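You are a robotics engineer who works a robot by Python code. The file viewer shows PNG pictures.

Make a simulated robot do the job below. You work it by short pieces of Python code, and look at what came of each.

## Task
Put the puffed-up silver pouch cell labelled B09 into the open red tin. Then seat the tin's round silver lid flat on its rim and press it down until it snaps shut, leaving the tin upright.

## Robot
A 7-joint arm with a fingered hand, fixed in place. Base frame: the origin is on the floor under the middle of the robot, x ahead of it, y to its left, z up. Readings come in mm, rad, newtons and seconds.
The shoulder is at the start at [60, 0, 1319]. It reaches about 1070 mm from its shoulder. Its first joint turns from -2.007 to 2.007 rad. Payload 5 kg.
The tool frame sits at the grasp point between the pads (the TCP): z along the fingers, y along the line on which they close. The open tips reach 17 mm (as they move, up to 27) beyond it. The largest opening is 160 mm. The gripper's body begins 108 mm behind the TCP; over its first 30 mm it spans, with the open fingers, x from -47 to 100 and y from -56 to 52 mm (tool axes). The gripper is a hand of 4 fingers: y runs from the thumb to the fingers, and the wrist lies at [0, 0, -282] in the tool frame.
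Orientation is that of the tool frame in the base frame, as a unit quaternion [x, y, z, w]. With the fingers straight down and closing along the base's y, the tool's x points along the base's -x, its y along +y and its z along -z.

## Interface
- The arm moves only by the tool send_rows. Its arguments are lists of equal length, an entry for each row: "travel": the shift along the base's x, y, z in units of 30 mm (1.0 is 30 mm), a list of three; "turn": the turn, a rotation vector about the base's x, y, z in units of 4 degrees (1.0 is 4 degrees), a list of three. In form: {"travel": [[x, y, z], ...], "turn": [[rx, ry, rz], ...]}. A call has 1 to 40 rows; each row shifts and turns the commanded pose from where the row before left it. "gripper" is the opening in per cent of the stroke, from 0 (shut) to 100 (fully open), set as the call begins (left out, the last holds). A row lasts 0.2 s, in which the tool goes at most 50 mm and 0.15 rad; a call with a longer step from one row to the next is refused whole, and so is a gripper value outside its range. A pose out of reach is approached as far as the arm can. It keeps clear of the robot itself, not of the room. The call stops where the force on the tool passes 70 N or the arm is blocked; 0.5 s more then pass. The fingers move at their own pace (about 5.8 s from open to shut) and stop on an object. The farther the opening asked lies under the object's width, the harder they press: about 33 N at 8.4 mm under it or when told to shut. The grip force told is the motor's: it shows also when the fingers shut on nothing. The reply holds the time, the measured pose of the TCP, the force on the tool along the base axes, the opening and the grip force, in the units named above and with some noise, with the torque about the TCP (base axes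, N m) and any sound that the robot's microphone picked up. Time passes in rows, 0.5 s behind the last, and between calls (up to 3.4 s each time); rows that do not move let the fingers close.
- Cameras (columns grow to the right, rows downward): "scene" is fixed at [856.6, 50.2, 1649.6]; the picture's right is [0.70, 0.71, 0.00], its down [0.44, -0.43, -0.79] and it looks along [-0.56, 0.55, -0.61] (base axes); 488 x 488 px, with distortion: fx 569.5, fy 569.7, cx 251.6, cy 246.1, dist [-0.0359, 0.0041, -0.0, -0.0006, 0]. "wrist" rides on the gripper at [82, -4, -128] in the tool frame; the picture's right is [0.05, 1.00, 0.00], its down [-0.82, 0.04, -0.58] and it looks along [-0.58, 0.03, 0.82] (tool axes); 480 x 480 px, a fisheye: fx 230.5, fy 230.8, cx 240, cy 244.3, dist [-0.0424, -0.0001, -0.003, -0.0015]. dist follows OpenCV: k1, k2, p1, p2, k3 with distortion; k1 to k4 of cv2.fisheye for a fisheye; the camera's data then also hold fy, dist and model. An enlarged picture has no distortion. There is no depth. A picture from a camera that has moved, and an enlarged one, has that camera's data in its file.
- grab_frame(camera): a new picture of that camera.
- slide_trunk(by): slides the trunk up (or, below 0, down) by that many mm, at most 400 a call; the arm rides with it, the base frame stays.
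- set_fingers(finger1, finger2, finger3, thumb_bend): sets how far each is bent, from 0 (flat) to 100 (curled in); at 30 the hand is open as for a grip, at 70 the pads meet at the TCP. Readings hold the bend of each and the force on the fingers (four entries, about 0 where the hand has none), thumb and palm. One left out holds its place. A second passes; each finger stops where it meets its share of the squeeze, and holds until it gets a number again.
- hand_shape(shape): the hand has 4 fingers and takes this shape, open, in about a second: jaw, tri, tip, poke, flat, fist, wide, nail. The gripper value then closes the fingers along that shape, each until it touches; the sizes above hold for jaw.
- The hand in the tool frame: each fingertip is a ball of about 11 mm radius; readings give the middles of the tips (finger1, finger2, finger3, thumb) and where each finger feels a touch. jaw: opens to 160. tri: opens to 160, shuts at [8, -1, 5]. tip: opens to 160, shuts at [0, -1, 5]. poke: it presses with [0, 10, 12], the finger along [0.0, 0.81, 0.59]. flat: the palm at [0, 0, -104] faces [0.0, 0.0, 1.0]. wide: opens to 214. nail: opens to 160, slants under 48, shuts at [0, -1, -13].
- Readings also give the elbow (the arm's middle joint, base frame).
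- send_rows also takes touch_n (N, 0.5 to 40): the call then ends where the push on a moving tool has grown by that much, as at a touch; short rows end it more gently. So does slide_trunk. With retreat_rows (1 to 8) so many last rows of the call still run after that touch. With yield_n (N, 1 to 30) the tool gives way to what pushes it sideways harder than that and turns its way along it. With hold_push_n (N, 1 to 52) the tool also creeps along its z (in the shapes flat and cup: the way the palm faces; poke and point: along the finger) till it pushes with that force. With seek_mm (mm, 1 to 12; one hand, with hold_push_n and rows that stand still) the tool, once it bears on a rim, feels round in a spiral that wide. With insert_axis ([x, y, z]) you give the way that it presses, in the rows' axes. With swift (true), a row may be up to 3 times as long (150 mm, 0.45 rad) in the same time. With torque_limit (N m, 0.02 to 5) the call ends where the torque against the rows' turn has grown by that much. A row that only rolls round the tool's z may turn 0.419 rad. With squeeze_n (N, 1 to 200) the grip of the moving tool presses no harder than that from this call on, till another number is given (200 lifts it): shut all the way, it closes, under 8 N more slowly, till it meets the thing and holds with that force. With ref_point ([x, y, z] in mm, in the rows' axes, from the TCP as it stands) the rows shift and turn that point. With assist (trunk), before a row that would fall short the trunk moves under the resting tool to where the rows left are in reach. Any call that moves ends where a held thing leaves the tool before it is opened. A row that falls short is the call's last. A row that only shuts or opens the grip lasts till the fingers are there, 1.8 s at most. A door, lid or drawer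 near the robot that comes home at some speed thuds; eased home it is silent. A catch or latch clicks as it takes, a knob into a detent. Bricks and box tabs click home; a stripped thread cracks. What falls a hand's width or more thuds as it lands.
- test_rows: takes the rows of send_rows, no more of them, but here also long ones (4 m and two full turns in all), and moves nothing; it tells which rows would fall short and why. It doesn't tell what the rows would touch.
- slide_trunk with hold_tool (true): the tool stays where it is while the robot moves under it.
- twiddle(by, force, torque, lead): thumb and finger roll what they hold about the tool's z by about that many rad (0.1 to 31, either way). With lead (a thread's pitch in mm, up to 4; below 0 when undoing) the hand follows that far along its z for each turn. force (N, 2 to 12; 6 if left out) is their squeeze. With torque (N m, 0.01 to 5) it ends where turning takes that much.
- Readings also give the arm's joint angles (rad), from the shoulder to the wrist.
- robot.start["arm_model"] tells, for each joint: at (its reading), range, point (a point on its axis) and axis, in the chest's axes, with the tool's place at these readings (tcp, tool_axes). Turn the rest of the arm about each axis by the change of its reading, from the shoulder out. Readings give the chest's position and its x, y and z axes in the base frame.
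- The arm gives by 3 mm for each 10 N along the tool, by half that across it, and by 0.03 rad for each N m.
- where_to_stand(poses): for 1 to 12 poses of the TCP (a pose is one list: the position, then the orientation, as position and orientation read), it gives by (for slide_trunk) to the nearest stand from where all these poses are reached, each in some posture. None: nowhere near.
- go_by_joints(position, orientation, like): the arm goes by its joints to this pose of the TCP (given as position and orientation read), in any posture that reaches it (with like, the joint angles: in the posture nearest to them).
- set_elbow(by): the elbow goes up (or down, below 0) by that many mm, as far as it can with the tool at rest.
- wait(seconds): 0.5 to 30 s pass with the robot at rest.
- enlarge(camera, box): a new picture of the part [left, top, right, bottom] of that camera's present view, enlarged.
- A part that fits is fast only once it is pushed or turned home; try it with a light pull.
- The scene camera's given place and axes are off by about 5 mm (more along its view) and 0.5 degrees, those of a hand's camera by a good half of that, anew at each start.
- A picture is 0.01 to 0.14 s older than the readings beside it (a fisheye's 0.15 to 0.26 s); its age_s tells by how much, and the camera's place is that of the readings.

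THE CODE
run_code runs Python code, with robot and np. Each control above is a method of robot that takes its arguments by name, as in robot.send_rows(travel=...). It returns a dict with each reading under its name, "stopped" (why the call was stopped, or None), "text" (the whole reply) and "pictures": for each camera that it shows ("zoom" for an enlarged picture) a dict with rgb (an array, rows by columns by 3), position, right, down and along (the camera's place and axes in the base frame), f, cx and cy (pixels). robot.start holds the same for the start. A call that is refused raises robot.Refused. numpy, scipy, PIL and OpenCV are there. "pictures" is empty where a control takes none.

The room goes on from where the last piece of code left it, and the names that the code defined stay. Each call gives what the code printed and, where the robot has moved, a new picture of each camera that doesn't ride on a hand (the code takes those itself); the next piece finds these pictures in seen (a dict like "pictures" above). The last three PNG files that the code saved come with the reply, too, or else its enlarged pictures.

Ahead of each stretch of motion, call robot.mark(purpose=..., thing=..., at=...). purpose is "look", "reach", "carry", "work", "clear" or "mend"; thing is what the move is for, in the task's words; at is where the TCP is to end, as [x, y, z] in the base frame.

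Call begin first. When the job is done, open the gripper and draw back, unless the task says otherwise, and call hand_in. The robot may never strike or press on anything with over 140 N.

Request:
begin()

```text
The code runs in /workdir/runs/start0.
t: 0.0
position: [8.9, 461.0, 1295.4]
orientation: [0.0, 1.0, -0.001, 0.001]
force: [0.0, -0.4, 0.7]
ft_torque: [0.02, 0.02, 0.01]
grip_width: 160.1
grip_force: 0.1
shape: jaw
bend: [30.0, 30.0, 30.0, 30.0]
finger forces: [0.1, 0.1, 0.0, 0.0, 0.1, 0.1]
fingertips: [[29.5, 90.1, 7.2], [0.2, 90.2, 6.5], [-29.9, 90.2, 6.6], [-0.1, -92.3, 4.3]]
joint angles: [-1.319, 0.134, 0.391, 1.855, -0.445, 1.374, -0.23]
elbow: [66.6, 90.3, 1698.0]
trunk travel left (down, up): [-928.0, 62.0]
chest position: [-0.6, -0.0, 1318.3]
chest axes: [[1.0, 0.0004, 0.0], [-0.0004, 1.0, -0.0002], [0.0, 0.0002, 1.0]]
at 0 s; pictures: scene
```

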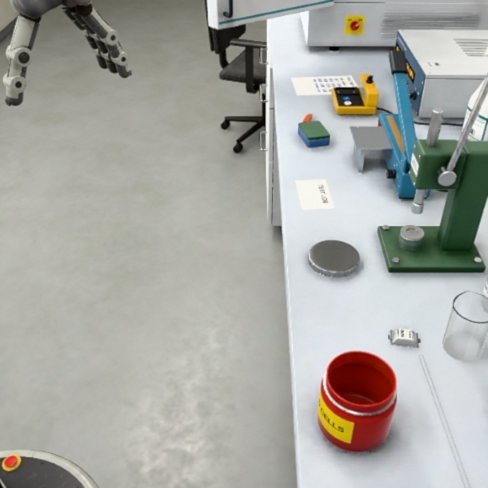

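```python
print(robot.start.keys())
print(robot.start['text'])
print(robot.start['arm_model'])
p=robot.start['pictures']['scene']
print({k:v for k,v in p.items() if k!='rgb'})
from PIL import Image
def save(p,name):
    Image.fromarray(np.asarray(p['rgb']).astype(np.uint8)).save(name)
Z={}
for n,b in dict(cell=[364,298,444,378],tin=[298,340,418,460],lid=[294,218,374,298]).items():
    r=robot.enlarge(camera='scene',box=b)
    z=r['pictures']['zoom']; Z[n]=z
    print(n,{k:v for k,v in z.items() if k!='rgb'},z['rgb'].shape)
    save(z,n+'.png')
```

```text
dict_keys(['stopped', 'text', 't', 'position', 'orientation', 'force', 'ft_torque', 'grip_width', 'grip_force', 'shape', 'bend', 'finger forces', 'fingertips', 'joint angles', 'elbow', 'trunk travel left (down, up)', 'chest position', 'chest axes', 'pictures', 'arm_model'])
t: 0.0
position: [8.9, 461.0, 1295.4]
orientation: [0.0, 1.0, -0.001, 0.001]
force: [0.0, -0.4, 0.7]
ft_torque: [0.02, 0.02, 0.01]
grip_width: 160.1
grip_force: 0.1
shape: jaw
bend: [30.0, 30.0, 30.0, 30.0]
finger forces: [0.1, 0.1, 0.0, 0.0, 0.1, 0.1]
fingertips: [[29.5, 90.1, 7.2], [0.2, 90.2, 6.5], [-29.9, 90.2, 6.6], [-0.1, -92.3, 4.3]]
joint angles: [-1.319, 0.134, 0.391, 1.855, -0.445, 1.374, -0.23]
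elbow: [66.6, 90.3, 1698.0]
trunk travel left (down, up): [-928.0, 62.0]
chest position: [-0.6, -0.0, 1318.3]
chest axes: [[1.0, 0.0004, 0.0], [-0.0004, 1.0, -0.0002], [0.0, 0.0002, 1.0]]
{'at': [-1.31999, 0.13369, 0.3913, 1.85563, -0.44471, 1.37392, -0.23003], 'range': [[-1.95477, 1.95477], [-0.31416, 2.70526], [-2.56563, 2.56563], [0.03491, 2.56563], [-2.86234, 2.86234], [-2.86234, 2.86234], [-3.00197, 3.00197]], 'point': [[60.0, -0.3, -99.9], [60.0, -0.3, 0.1], [63.8, 14.7, 115.1], [67.2, 88.4, 378.6], [48.5, 218.2, 365.0], [9.6, 460.5, 259.0], [9.6, 460.6, 189.0]], 'axis': [[0.0, 0.0002, -1.0], [-0.9687, 0.2481, 0.0001], [0.0331, 0.1289, 0.9911], [-0.9893, -0.1369, 0.0508], [-0.1458, 0.9064, -0.3965], [-0.8432, 0.1975, -0.5001], [0.0, 0.0004, -1.0]], 'slides': [False, False, False, False, False, False, False], 'tcp': [9.6, 460.6, -22.7], 'tool_axes': [[-1.0, -0.0002, 0.0], [-0.0002, 1.0, 0.0004], [0.0, 0.0004, -1.0]]}
{'position': array([ 856.6,   50.2, 1649.6]), 'right': array([0.7008, 0.7133, 0.    ]), 'down': array([ 0.4369, -0.4293, -0.7905]), 'along': array([-0.5639,  0.554 , -0.6125]), 'f': 569.5, 'cx': 251.6, 'cy': 246.1, 'fy': 569.7, 'dist': array([-0.0359,  0.0041, -0.    , -0.0006,  0.    ]), 'model': 'radial', 'age_s': 0.074}
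cell {'position': array([ 856.6,   50.2, 1649.6]), 'right': array([0.7008, 0.7133, 0.    ]), 'down': array([ 0.4369, -0.4293, -0.7905]), 'along': array([-0.5639,  0.554 , -0.6125]), 'f': 3426.8, 'cx': -677.7, 'cy': -311.7, 'age_s': 0.074} (488, 488, 3)
tin {'position': array([ 856.6,   50.2, 1649.6]), 'right': array([0.7008, 0.7133, 0.    ]), 'down': array([ 0.4369, -0.4293, -0.7905]), 'along': array([-0.5639,  0.554 , -0.6125]), 'f': 2286.1, 'cx': -186.3, 'cy': -377.6, 'age_s': 0.074} (488, 488, 3)
lid {'position': array([ 856.6,   50.2, 1649.6]), 'right': array([0.7008, 0.7133, 0.    ]), 'down': array([ 0.4369, -0.4293, -0.7905]), 'along': array([-0.5639,  0.554 , -0.6125]), 'f': 3462.9, 'cx': -258.0, 'cy': 171.5, 'age_s': 0.074} (488, 488, 3)
at 0 s; pictures: cell.png, tin.png, lid.png
```

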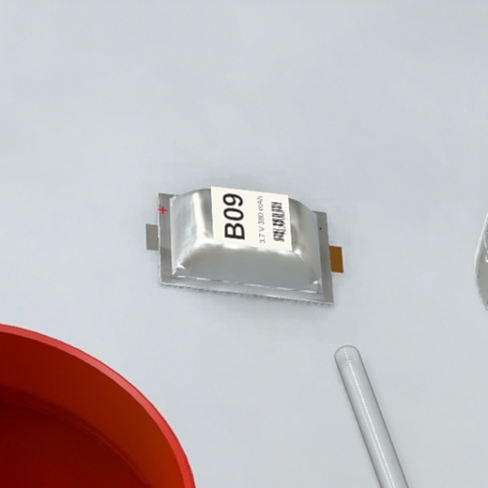

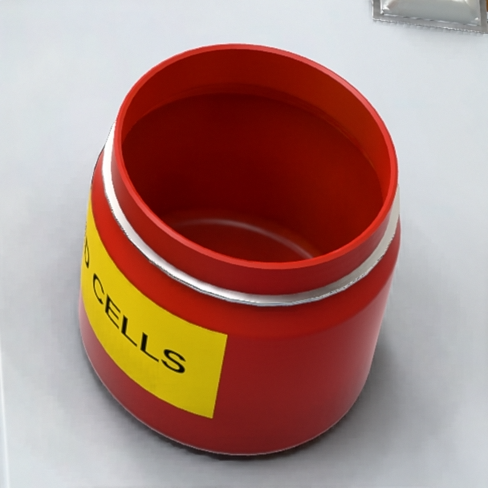

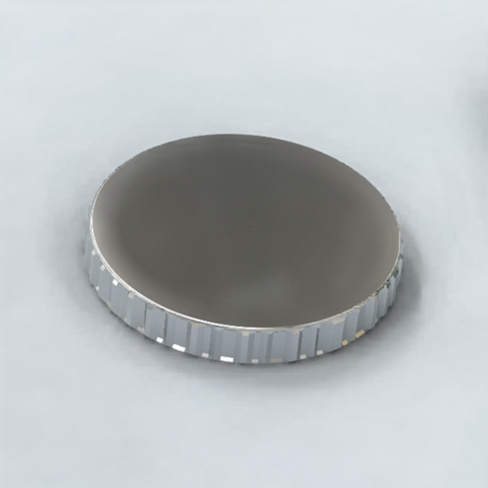

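```python
r=robot.grab_frame(camera='wrist'); W0=r['pictures']['wrist']
print({k:v for k,v in W0.items() if k!='rgb'})
Image.fromarray(W0['rgb']).resize((960,960),Image.LANCZOS).save('w0.png')
S0=robot.grab_frame(camera='scene')['pictures']['scene']
Image.fromarray(S0['rgb']).resize((1220,1220),Image.LANCZOS).save('s0.png')
```

```text
{'position': array([ -71.7,  456.1, 1422.2]), 'right': array([-5.200e-02,  9.986e-01,  1.000e-04]), 'down': array([0.8156, 0.0424, 0.5772]), 'along': array([ 0.5764,  0.0302, -0.8167]), 'f': 230.5, 'cx': 240.0, 'cy': 244.3, 'fy': 230.8, 'dist': array([-0.0424, -0.0001, -0.003 , -0.0015]), 'model': 'fisheye', 'age_s': 0.228}
at 0 s; pictures: w0.png, s0.png
```

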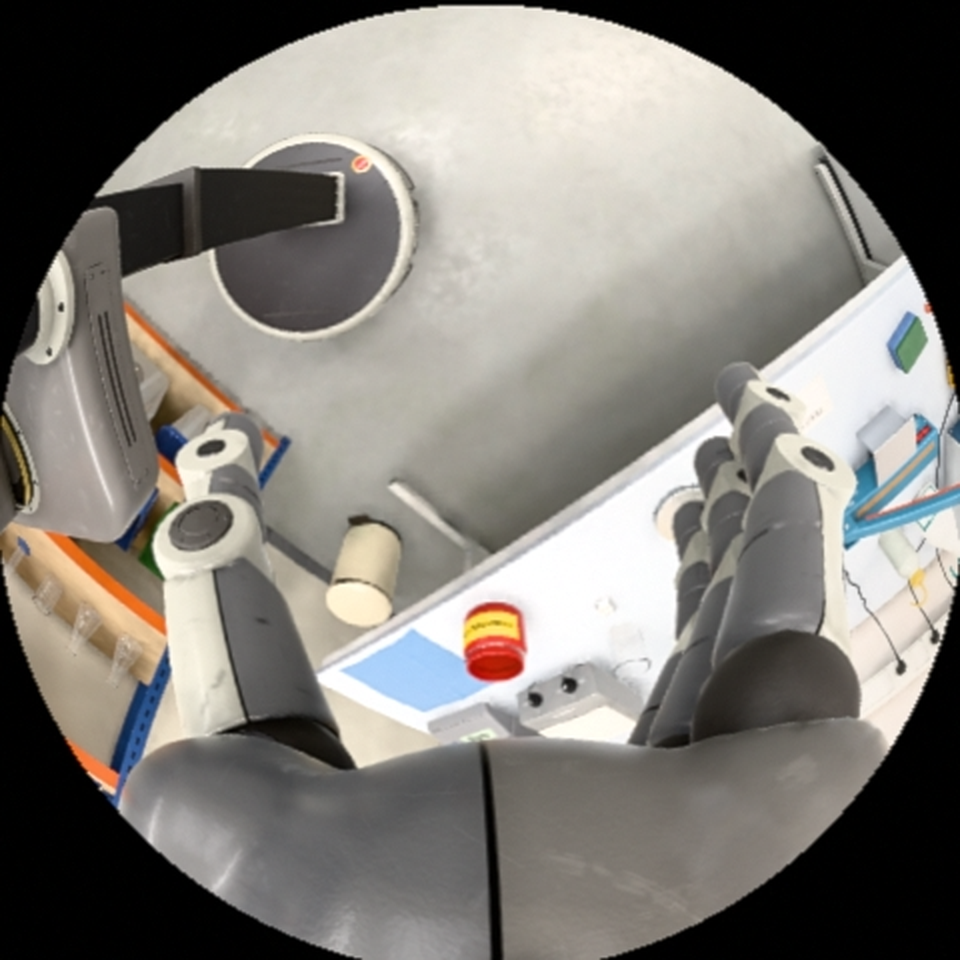

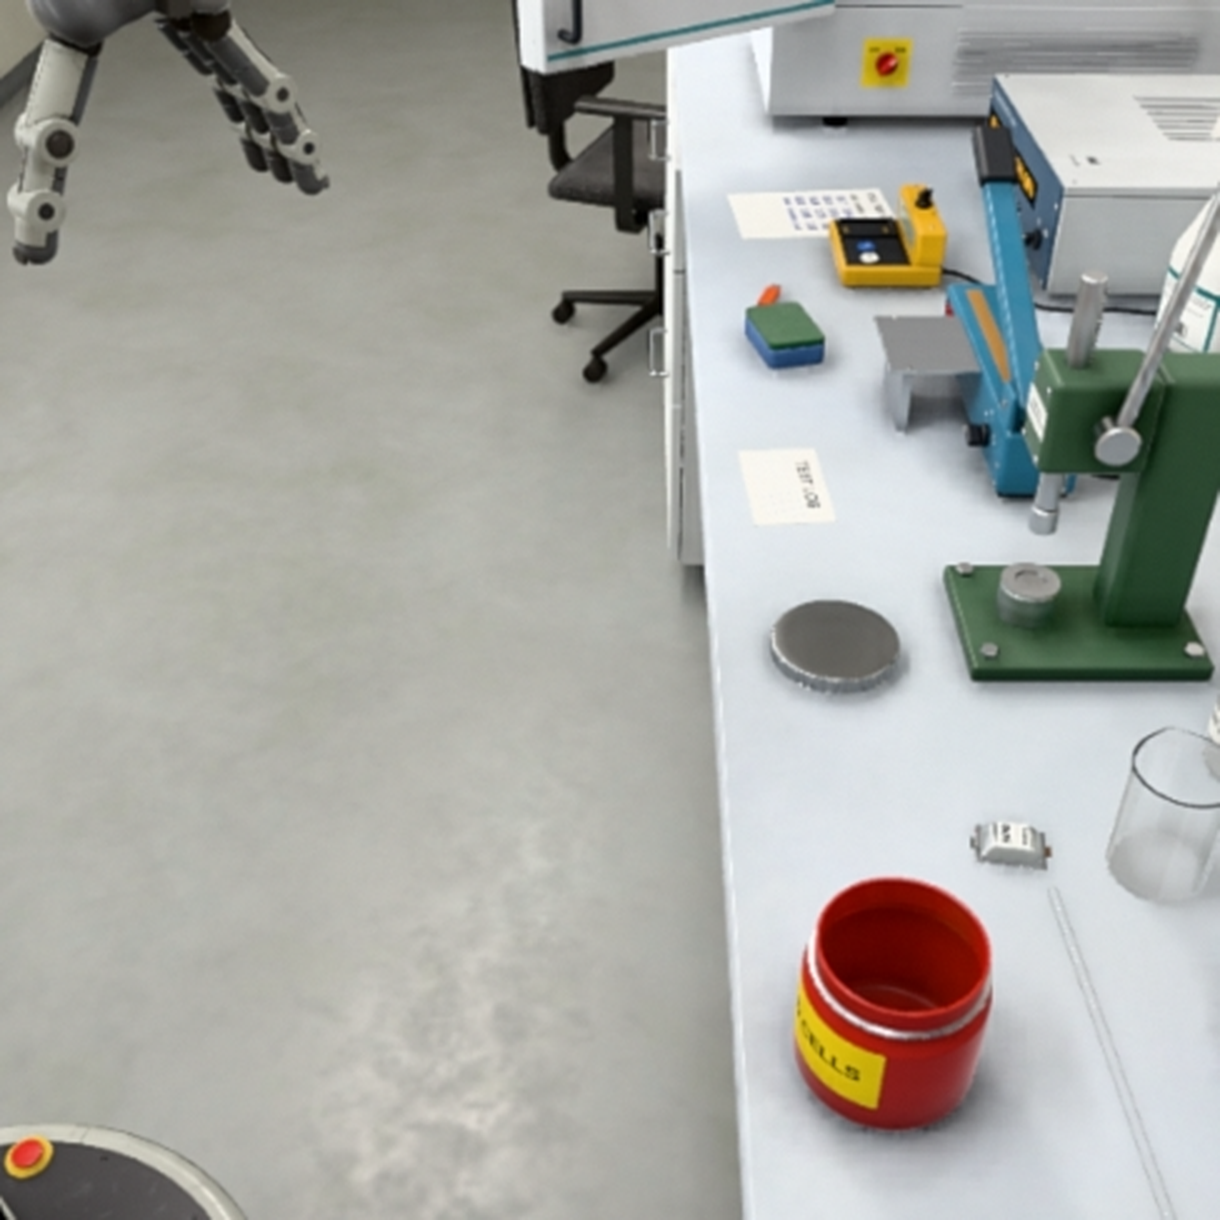

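```python
for n,b in dict(wtin=[218,290,278,350],wcell=[282,280,342,340],wall=[200,220,380,400]).items():
    r=robot.enlarge(camera='wrist',box=b)
    z=r['pictures']['zoom']; Z[n]=z
    print(n,{k:v for k,v in z.items() if k!='rgb'},z['rgb'].shape)
    Image.fromarray(z['rgb']).resize((960,960),Image.LANCZOS).save(n+'.png')
```

```text
wtin {'position': array([ -71.7,  456.1, 1422.2]), 'right': array([-5.200e-02,  9.986e-01,  1.000e-04]), 'down': array([0.8156, 0.0424, 0.5772]), 'along': array([ 0.5764,  0.0302, -0.8167]), 'f': 1584.1, 'cx': 178.8, 'cy': -318.9, 'age_s': 0.228} (480, 480, 3)
wcell {'position': array([ -71.7,  456.1, 1422.2]), 'right': array([-5.200e-02,  9.986e-01,  1.000e-04]), 'down': array([0.8156, 0.0424, 0.5772]), 'along': array([ 0.5764,  0.0302, -0.8167]), 'f': 1451.4, 'cx': -270.3, 'cy': -226.1, 'age_s': 0.228} (480, 480, 3)
wall {'position': array([ -71.7,  456.1, 1422.2]), 'right': array([-5.200e-02,  9.986e-01,  1.000e-04]), 'down': array([0.8156, 0.0424, 0.5772]), 'along': array([ 0.5764,  0.0302, -0.8167]), 'f': 415.4, 'cx': 91.5, 'cy': 51.1, 'age_s': 0.228} (480, 480, 3)
at 0 s; pictures: wtin.png, wcell.png, wall.png
```

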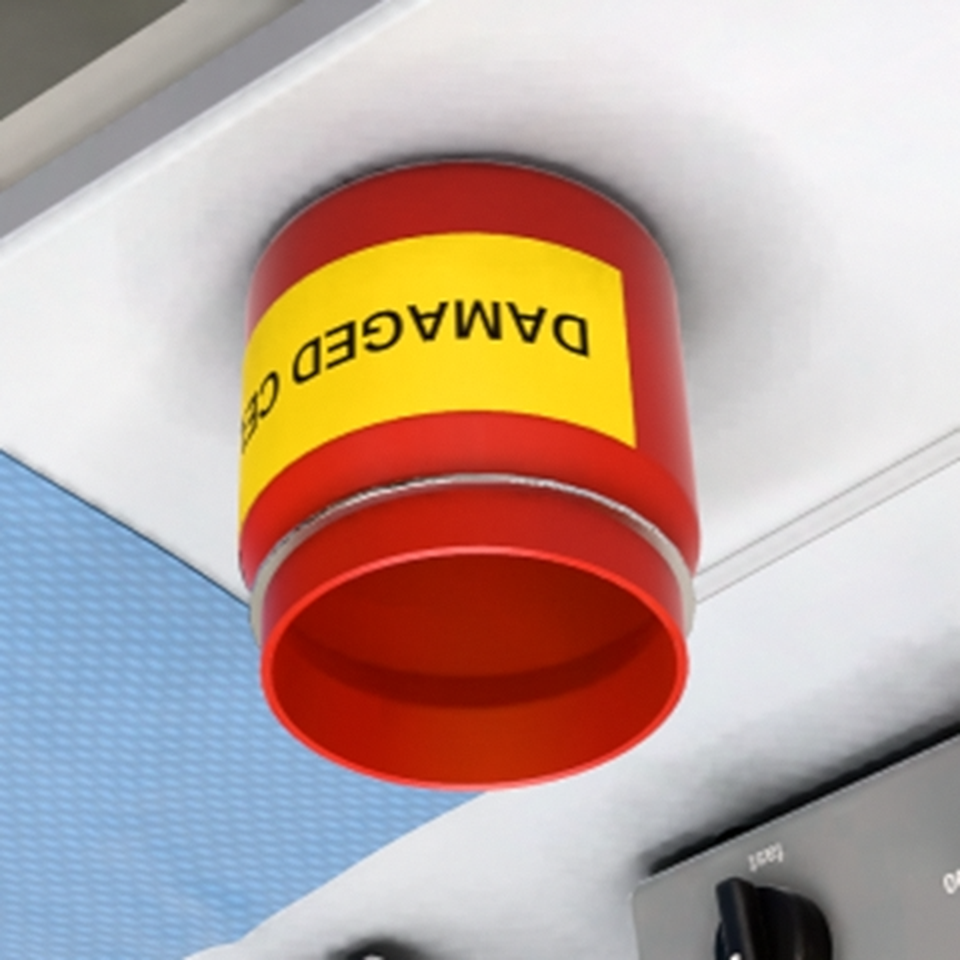

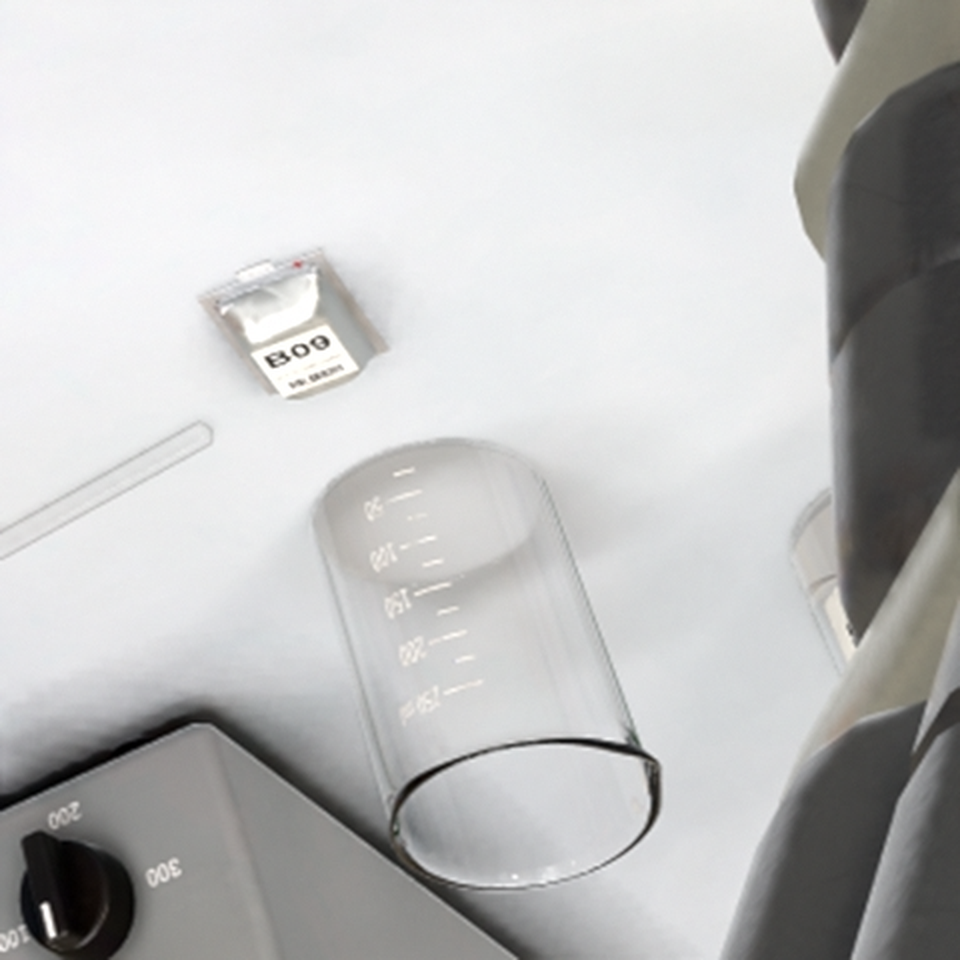

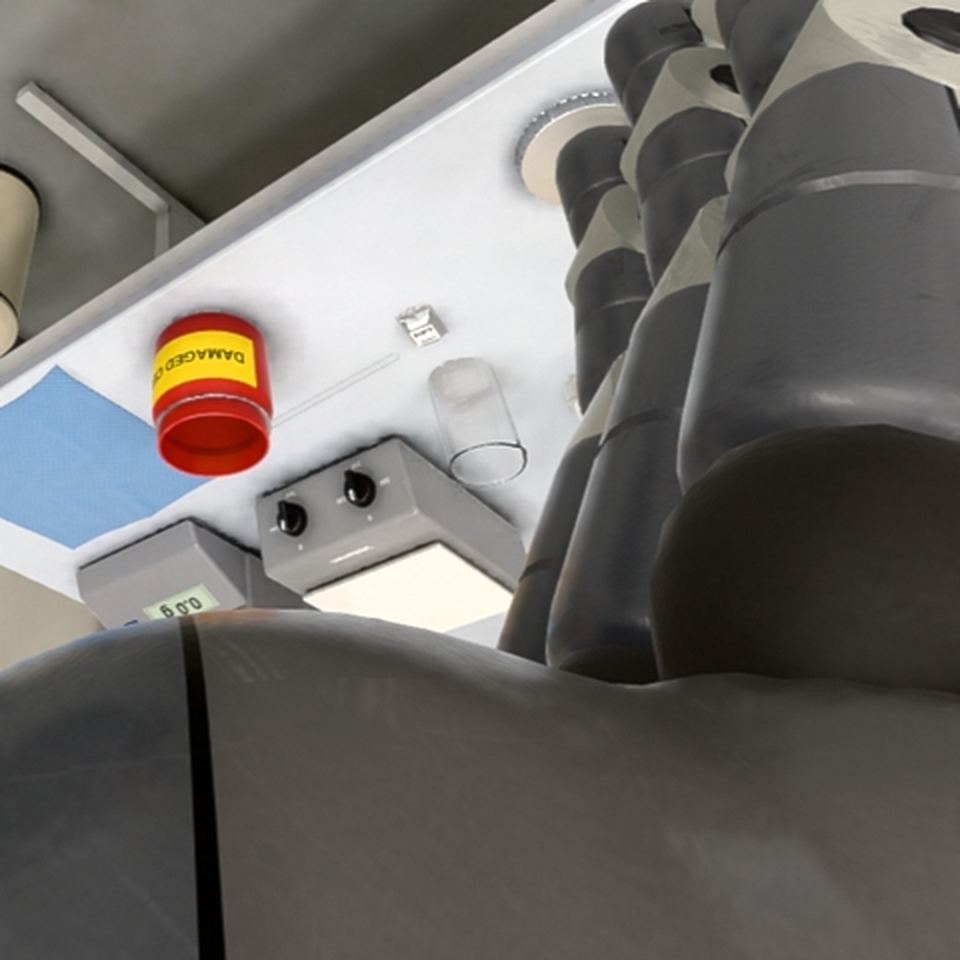

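```python
import cv2
from scipy.spatial.transform import Rotation as Rot
from scipy.optimize import least_squares
def ray(p,u,v):
    f=p['f']; fy=p.get('fy',f)
    if 'dist' in p and p.get('dist') is not None:
        K=np.array([[f,0,p['cx']],[0,fy,p['cy']],[0,0,1]])
        pt=np.array([[[u,v]]],float)
        if p['model']=='fisheye': x,y=cv2.fisheye.undistortPoints(pt,K,np.array(p['dist'],float))[0,0]
        else: x,y=cv2.undistortPoints(pt,K,np.array(p['dist'],float))[0,0]
    else: x,y=(u-p['cx'])/f,(v-p['cy'])/fy
    d=x*np.array(p['right'])+y*np.array(p['down'])+np.array(p['along'])
    return np.array(p['position'],float),d/np.linalg.norm(d)
def proj(p,P):
    P=np.atleast_2d(P)-np.array(p['position'])
    c=np.stack([P@p['right'],P@p['down'],P@p['along']],1)
    f=p['f']; fy=p.get('fy',f)
    if 'dist' in p:
        K=np.array([[f,0,p['cx']],[0,fy,p['cy']],[0,0,1]])
        if p['model']=='fisheye': return cv2.fisheye.projectPoints(c[None],np.zeros(3),np.zeros(3),K,np.array(p['dist'],float))[0][0]
        return cv2.projectPoints(c,np.zeros(3),np.zeros(3),K,np.array(p['dist'],float))[0][:,0]
    return np.stack([f*c[:,0]/c[:,2]+p['cx'],fy*c[:,1]/c[:,2]+p['cy']],1)
def tri(*rays):
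    A=np.zeros((3,3));b=np.zeros(3)
    for o,d in rays:
        M=np.eye(3)-np.outer(d,d);A+=M;b+=M@o
    X=np.linalg.solve(A,b)
    return X.round(1),[round(float(np.linalg.norm(np.cross(X-o,d))),1) for o,d in rays]
def onz(p,u,v,z):
    o,d=ray(p,u,v); return o+d*(z-o[2])/d[2]
h=lambda u,v:((u+.5)/2-.5,(v+.5)/2-.5)
print('plus',tri(ray(Z['cell'],162.5,210.5),ray(Z['wcell'],*h(298,264))))
print('rod',tri(ray(Z['cell'],346,353),ray(Z['wcell'],*h(207,432))))
print('c1',tri(ray(Z['cell'],160,284),ray(Z['wcell'],*h(196,297))))
print('c2',tri(ray(Z['cell'],159,193),ray(Z['wcell'],*h(321,248))))
print('c3',tri(ray(Z['cell'],327,212),ray(Z['wcell'],*h(388,349))))
print('label',tri(ray(Z['cell'],211,187),ray(Z['wcell'],*h(326,324))))
print('label',tri(ray(Z['cell'],288,195),ray(Z['wcell'],*h(359,369))))
print('0',tri(ray(Z['cell'],233,216),ray(Z['wcell'],*h(298,351))))
def redmask(p):
    a=p['rgb'].astype(float); return (a[...,0]>1.6*a[...,1])&(a[...,0]>1.6*a[...,2])
# rim fits
sp=[(114,150),(125,98),(160,63),(232,44),(300,59),(360,99),(390,145),(397,180),(385,222),(350,255),(285,269),(220,257),(160,223),(128,186)]
wp=[h(*q) for q in [(261,668),(290,606),(370,561),(476,546),(580,562),(660,606),(689,668),(660,730),(580,777),(480,792),(380,778),(295,733)]]
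def circfit(obs,x0):
    def res(x):
        out=[]
        for p,pts in obs:
            for u,v in pts:
                out.append(np.linalg.norm(onz(p,u,v,x[2])[:2]-x[:2])-x[3])
        return out
    s=least_squares(res,x0); return s.x.round(1),np.round(s.fun,1)
print(circfit([(Z['tin'],sp),(Z['wtin'],wp)],[650,500,1000,45]))
```

```text
plus (array([524.5, 718.4, 900.7]), [7.4, 7.4])
rod (array([593.5, 707.4, 902.5]), [7.6, 7.6])
c1 (array([540.3, 694.2, 899.7]), [7.5, 7.5])
c2 (array([519.3, 724. , 899.8]), [7.7, 7.7])
c3 (array([559.1, 751.8, 900.3]), [8.2, 8.2])
label (array([534.5, 725.4, 912.6]), [7.6, 7.6])
label (array([552.2, 738.5, 912.7]), [7.7, 7.7])
0 (array([545.6, 720.2, 912.7]), [7.5, 7.5])
(array([ 589.7,  524.6, 1004.4,   49.3]), array([-4.4, -2. ,  1. ,  4.6,  5.1,  5.1,  4.8,  4.6,  3.6,  1.9, -2.1,
       -5.5, -6.9, -6.1,  7. ,  7.5,  5.8,  2.2, -1.9, -5.2, -7.5, -7.7,
       -5.3, -2.7,  0.2,  3.9]))
at 0 s; pictures: none, as the robot has not moved
```

```python
def zoom(cam,b,n,sz=960):
    r=robot.enlarge(camera=cam,box=[int(v) for v in b]); z=r['pictures']['zoom']; Z[n]=z
    im=Image.fromarray(z['rgb']); im.resize((im.width*2,im.height*2),Image.LANCZOS).save(n+'.png'); return z
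zoom('scene',[195,0,345,150],'door')
zoom('wrist',[340,220,480,360],'wright')
zoom('scene',[0,0,140,140],'hand0')
for n,(u,v,z) in dict(lid=(334,256,915),beaker=(464,346,900),press1=(389,271,900),press2=(484,271,900),press3=(378,230,900),edge1=(297,480,900),edge2=(283,230,900)).items():
    print(n,onz(S0,u,v,z).round())
```

```text
lid [323. 812. 915.]
beaker [634. 794. 900.]
press1 [422. 870. 900.]
press2 [ 559. 1009.  900.]
press3 [323. 971. 900.]
edge1 [596. 397. 900.]
edge2 [174. 819. 900.]
at 0 s; pictures: door.png, wright.png, hand0.png
```

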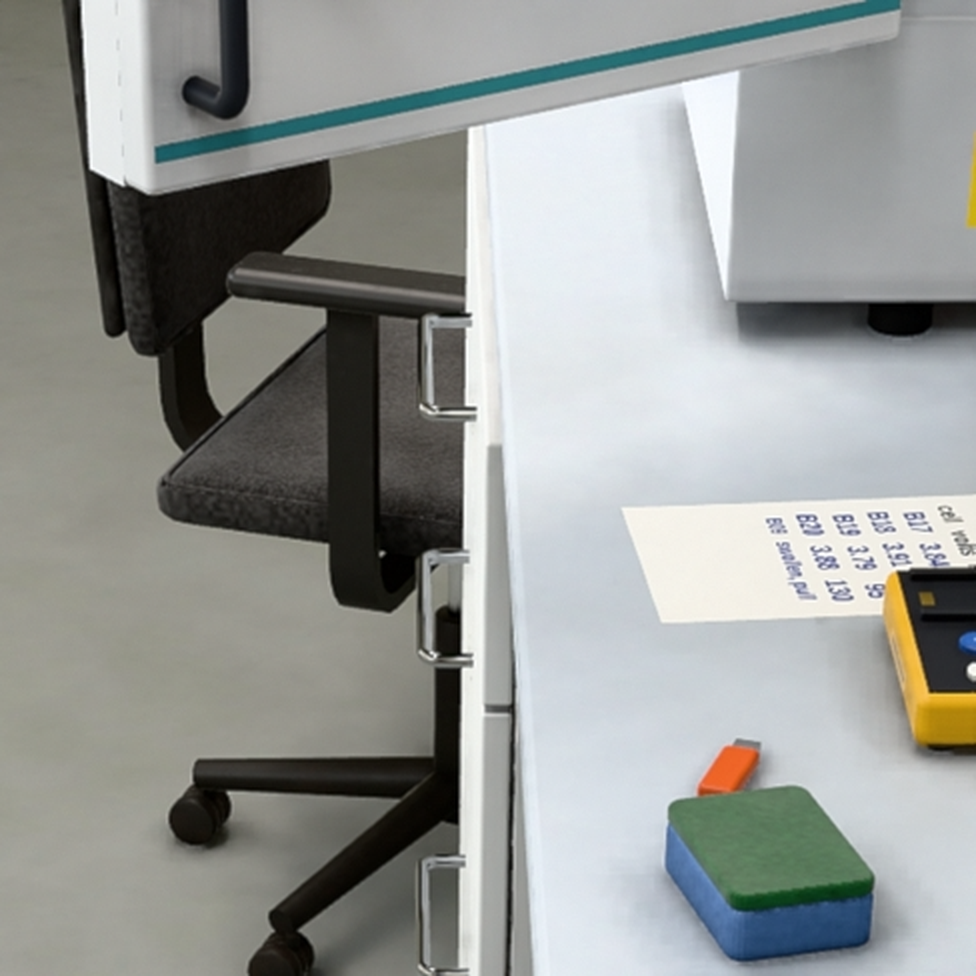

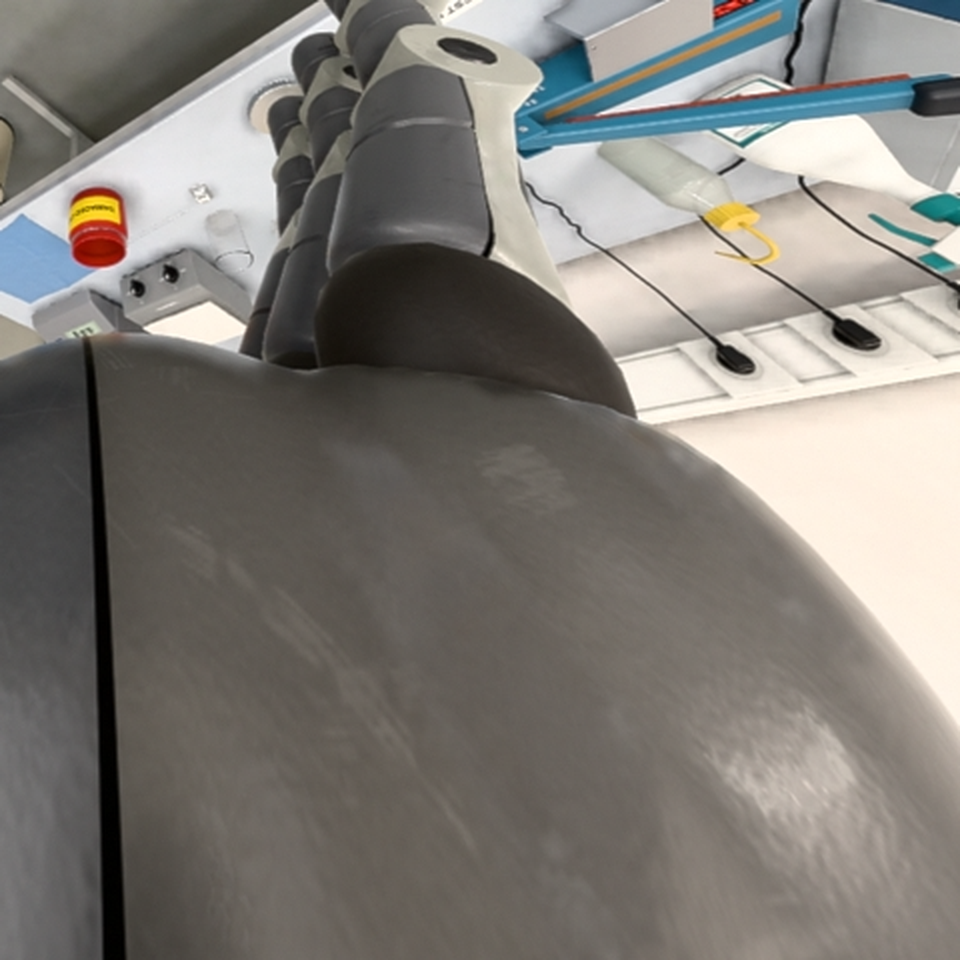

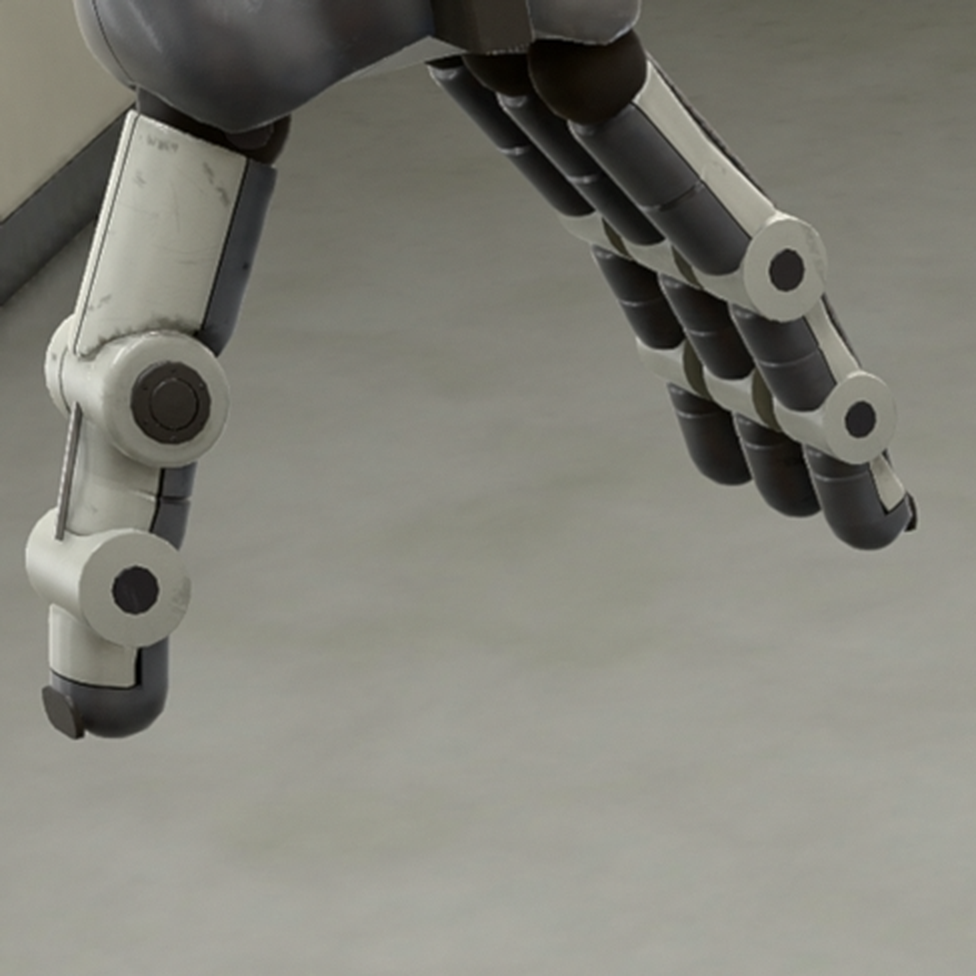

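```python
R0=Rot.from_quat([0,1,0,0])
def ori(yaw,tilt):
    # fingers lean away from robot along heading yaw; closing axis stays level
    return Rot.from_euler('z',yaw,degrees=True)*Rot.from_euler('y',-tilt,degrees=True)*R0
print(ori(35,30).as_matrix().round(2))
def state(n=6):
    rs=[robot.grab_frame(camera='scene') for _ in range(n)]
    return rs
r=robot.grab_frame(camera='wrist'); print(r['text'], r.keys())
def rows_between(poses):
    T=[];U=[]
    for (p0,r0),(p1,r1) in zip(poses[:-1],poses[1:]):
        T.append(((np.array(p1)-p0)/30).tolist()); U.append((np.degrees((r1*r0.inv()).as_rotvec())/4).tolist())
    return T,U
cur=(np.array([9.3,460.7,1295.6]),R0)
for name,P,yaw,tilts in [('cell',[550,723,916],35,[25,28,30,35]),('lid',[321,808,922],72,[16,18,20,22,25]),('tin',[590,525,960],45,[0,10,20])]:
    for t in tilts:
        T,U=rows_between([cur,(np.array(P,float),ori(yaw,t))])
        print(name,t,robot.test_rows(travel=T,turn=U)['text'])
        print('   ',robot.where_to_stand(poses=[list(P)+ori(yaw,t).as_quat().tolist()])['text'])
```

```text
[[-0.71 -0.57  0.41]
 [-0.5   0.82  0.29]
 [-0.5   0.   -0.87]]
taken dict_keys(['stopped', 'text', 'taken', 'pictures'])
cell 25 every row is in reach
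fingertips at the last pose, as now bent (base frame): [[479.0, 783.0, 897.0], [501.0, 799.0, 910.0], [523.0, 814.0, 922.0], [604.0, 649.0, 912.0]]
    by: None
cell 28 every row is in reach
fingertips at the last pose, as now bent (base frame): [[480.0, 784.0, 896.0], [501.0, 799.0, 910.0], [523.0, 814.0, 924.0], [605.0, 649.0, 912.0]]
    by: None
cell 30 every row is in reach
fingertips at the last pose, as now bent (base frame): [[480.0, 784.0, 895.0], [501.0, 799.0, 910.0], [523.0, 814.0, 925.0], [605.0, 649.0, 913.0]]
    by: -200.0
cell 35 every row is in reach
fingertips at the last pose, as now bent (base frame): [[482.0, 785.0, 893.0], [502.0, 799.0, 910.0], [522.0, 813.0, 928.0], [605.0, 649.0, 913.0]]
    by: -100.0
lid 16 every row is in reach
fingertips at the last pose, as now bent (base frame): [[227.0, 810.0, 907.0], [236.0, 838.0, 915.0], [245.0, 865.0, 924.0], [409.0, 781.0, 918.0]]
    by: None
lid 18 every row is in reach
fingertips at the last pose, as now bent (base frame): [[227.0, 811.0, 906.0], [236.0, 838.0, 915.0], [245.0, 865.0, 925.0], [409.0, 781.0, 918.0]]
    by: None
lid 20 every row is in reach
fingertips at the last pose, as now bent (base frame): [[228.0, 811.0, 905.0], [236.0, 838.0, 915.0], [245.0, 865.0, 926.0], [409.0, 781.0, 918.0]]
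    by: None
lid 22 every row is in reach
fingertips at the last pose, as now bent (base frame): [[228.0, 812.0, 904.0], [236.0, 839.0, 916.0], [245.0, 865.0, 927.0], [409.0, 781.0, 918.0]]
    by: -100.0
lid 25 every row is in reach
fingertips at the last pose, as now bent (base frame): [[228.0, 813.0, 903.0], [237.0, 839.0, 916.0], [245.0, 865.0, 928.0], [409.0, 781.0, 918.0]]
    by: -100.0
tin 0 every row is in reach
fingertips at the last pose, as now bent (base frame): [[505.0, 568.0, 953.0], [527.0, 589.0, 953.0], [548.0, 610.0, 953.0], [655.0, 460.0, 956.0]]
    by: None
tin 10 every row is in reach
fingertips at the last pose, as now bent (base frame): [[507.0, 569.0, 948.0], [527.0, 590.0, 953.0], [548.0, 611.0, 958.0], [656.0, 461.0, 956.0]]
    by: 0.0
tin 20 every row is in reach
fingertips at the last pose, as now bent (base frame): [[508.0, 571.0, 943.0], [528.0, 591.0, 953.0], [548.0, 610.0, 964.0], [656.0, 461.0, 956.0]]
    by: -100.0
at 0 s; pictures: scene
```

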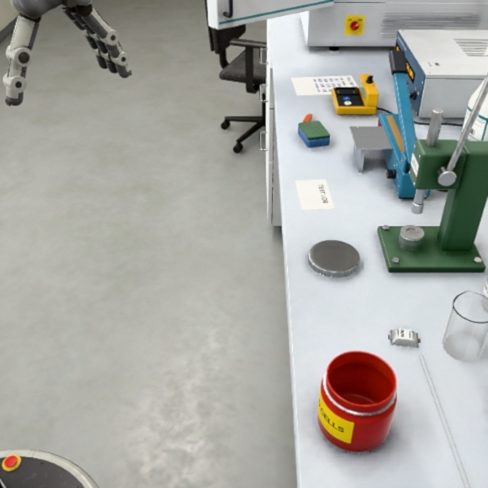

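```python
robot.mark(purpose='reach',thing='pouch cell B09',at=[550,723,922])
r=robot.hand_shape(shape='tip'); print(r['text'])
r=robot.slide_trunk(by=-120); print(r['text'])
```

```text
t: 0.9
position: [9.2, 461.0, 1295.4]
orientation: [0.0, 1.0, -0.001, 0.001]
force: [-0.9, 0.2, 0.5]
ft_torque: [0.03, 0.0, -0.04]
grip_width: 160.1
grip_force: 0.2
shape: tip
bend: [3.0, 30.0, 3.0, 25.0]
finger forces: [0.0, 0.0, 0.0, 0.0, 0.0, 0.0]
fingertips: [[29.6, 121.5, -11.9], [0.2, 90.2, 6.5], [-30.3, 121.8, -11.9], [-1.1, -93.2, 4.7]]
joint angles: [-1.319, 0.134, 0.391, 1.855, -0.445, 1.374, -0.23]
elbow: [66.6, 90.3, 1698.0]
trunk travel left (down, up): [-928.0, 62.0]
chest position: [-0.6, -0.0, 1318.3]
chest axes: [[1.0, -0.0001, 0.0], [0.0001, 1.0, -0.0002], [0.0, 0.0002, 1.0]]
t: 2.9
position: [8.7, 461.1, 1175.4]
orientation: [-0.001, 1.0, -0.001, 0.001]
force: [-0.3, 0.2, 0.1]
ft_torque: [0.01, 0.01, 0.01]
grip_width: 160.1
grip_force: 0.1
shape: tip
bend: [2.0, 30.0, 2.0, 30.0]
finger forces: [0.0, 0.0, 0.0, 0.0, 0.0, 0.0]
fingertips: [[30.7, 124.6, -15.8], [-0.5, 90.5, 5.3], [-29.5, 125.2, -15.6], [-1.1, -93.2, 4.7]]
joint angles: [-1.328, 0.134, 0.384, 1.854, -0.443, 1.374, -0.232]
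elbow: [67.7, 90.8, 1576.8]
trunk travel left (down, up): [-808.0, 182.0]
chest position: [0.3, 0.9, 1198.9]
chest axes: [[1.0, 0.0, 0.0], [0.0, 1.0, -0.0002], [0.0, 0.0002, 1.0]]
at 3 s; pictures: scene
```

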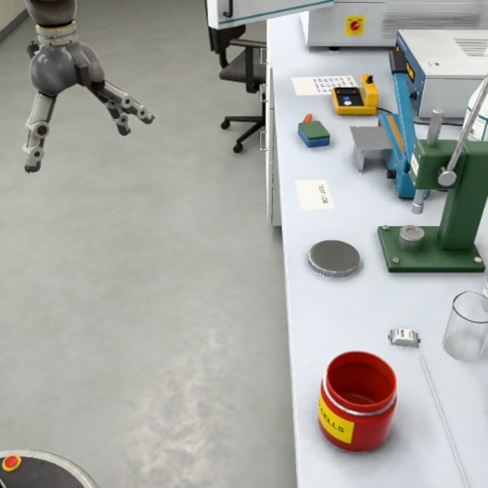

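```python
LOG=[]
def rd(r):
    global last
    last=r; LOG.append({k:v for k,v in r.items() if k!='pictures'}); return r
rd(r)
def pose(r=None):
    r=r or last; return np.array(r['position'],float),Rot.from_quat(r['orientation'])
zoom('scene',[10,50,160,200],'hand1'); POSE={'0':pose(robot.start),'1':pose()}
W1=robot.grab_frame(camera='wrist')['pictures']['wrist']
def zat(cam,P,half,n):
    p=robot.grab_frame(camera=cam)['pictures'][cam]; u,v=proj(p,P)[0]; N=p['rgb'].shape[0]
    u=min(max(u,half),N-half); v=min(max(v,half),N-half)
    return zoom(cam,[round(u-half),round(v-half),round(u+half),round(v+half)],n)
zat('wrist',[550,723,905],30,'w1cell'); zat('wrist',[590,525,960],36,'w1tin')
cmd=[np.array([9.0,461.0,1175.4]),R0]
def plan(way,step=36,astep=6.0,nmin=3,blend=0):
    """smooth rows through waypoints [(p,R),...] from the commanded pose"""
    from scipy.spatial.transform import Slerp
    from scipy.ndimage import uniform_filter1d
    P=[cmd[0]]+[np.array(w[0],float) for w in way]; Rs=[cmd[1]]+[w[1] for w in way]
    c=[0]
    for i in range(1,len(P)):
        c.append(c[-1]+max(np.linalg.norm(P[i]-P[i-1])/step,np.degrees((Rs[i]*Rs[i-1].inv()).magnitude())/astep,1e-6))
    n=int(min(40,max(nmin,np.ceil(c[-1]*1.3))))
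    w=np.minimum(1,np.minimum(np.arange(n)+.7,n-np.arange(n)-.3)/max(1,n*0.22)); s=np.r_[0,np.cumsum(w)]/w.sum()*c[-1]; s[-1]=c[-1]
    sl=Slerp(c,Rot.concatenate(Rs)); P=np.array(P)
    def at(x):
        b=min(blend/step,x,c[-1]-x); xs=np.linspace(x-b,x+b,21)
        return np.array([np.interp(xs,c,P[:,k]).mean() for k in range(3)])
    return [(at(x),sl(min(x,c[-1]))) for x in s]
def go(way,step=36,astep=6.0,nmin=3,blend=0,**kw):
    ps=plan(way,step,astep,nmin,blend); T,U=rows_between(ps)
    t=robot.test_rows(travel=T,turn=U)['text']
    if not t.startswith('every row'): print('NOT SENT',t); return
    r=rd(robot.send_rows(travel=T,turn=U,**kw))
    if r['stopped']: cmd[0]=pose()[0]; cmd[1]=ps[-1][1] if (ps[-1][1]*ps[0][1].inv()).magnitude()<1e-4 else pose()[1]
    else: cmd[0],cmd[1]=ps[-1]
    print(r['stopped']);print(r['text']); print('cmd',cmd[0].round(1),'rot err deg',np.degrees((pose()[1]*cmd[1].inv()).as_rotvec()).round(2))
    return r
r=go([([513,697,1000],ori(35,30))],gripper=38)
POSE['2']=pose()
W2=robot.grab_frame(camera='wrist')['pictures']['wrist']
Image.fromarray(W2['rgb']).resize((960,960),Image.LANCZOS).save('w.png')
zat('wrist',[550,723,905],45,'w2cell')
```

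```text
None
t: 7.6
position: [513.9, 696.4, 1000.6]
orientation: [-0.29, 0.922, 0.079, 0.245]
force: [-0.2, 0.6, -0.7]
ft_torque: [-0.03, 0.0, 0.0]
grip_width: 60.1
grip_force: 0.1
shape: tip
bend: [1.0, 55.0, 1.0, 55.0]
finger forces: [0.0, 0.1, 0.1, 0.0, 0.0, 0.0]
fingertips: [[29.7, 124.2, -14.7], [-0.4, 40.6, 6.0], [-29.9, 124.6, -14.4], [-0.3, -42.7, 3.5]]
joint angles: [-0.953, 0.955, 0.215, 1.112, -0.831, 0.796, -0.942]
elbow: [252.8, 280.5, 1391.2]
joints allow a turn about the tool's z of: [4.887, -2.094]
trunk travel left (down, up): [-808.0, 182.0]
chest position: [0.4, 1.1, 1198.9]
chest axes: [[1.0, 0.0, -0.0001], [0.0, 1.0, -0.0004], [0.0001, 0.0004, 1.0]]
cmd [ 513.  697. 1000.] rot err deg [ 0.07  0.26 -0.02]
at 8 s; pictures: scene, w1tin.png, w.png, w2cell.png
```

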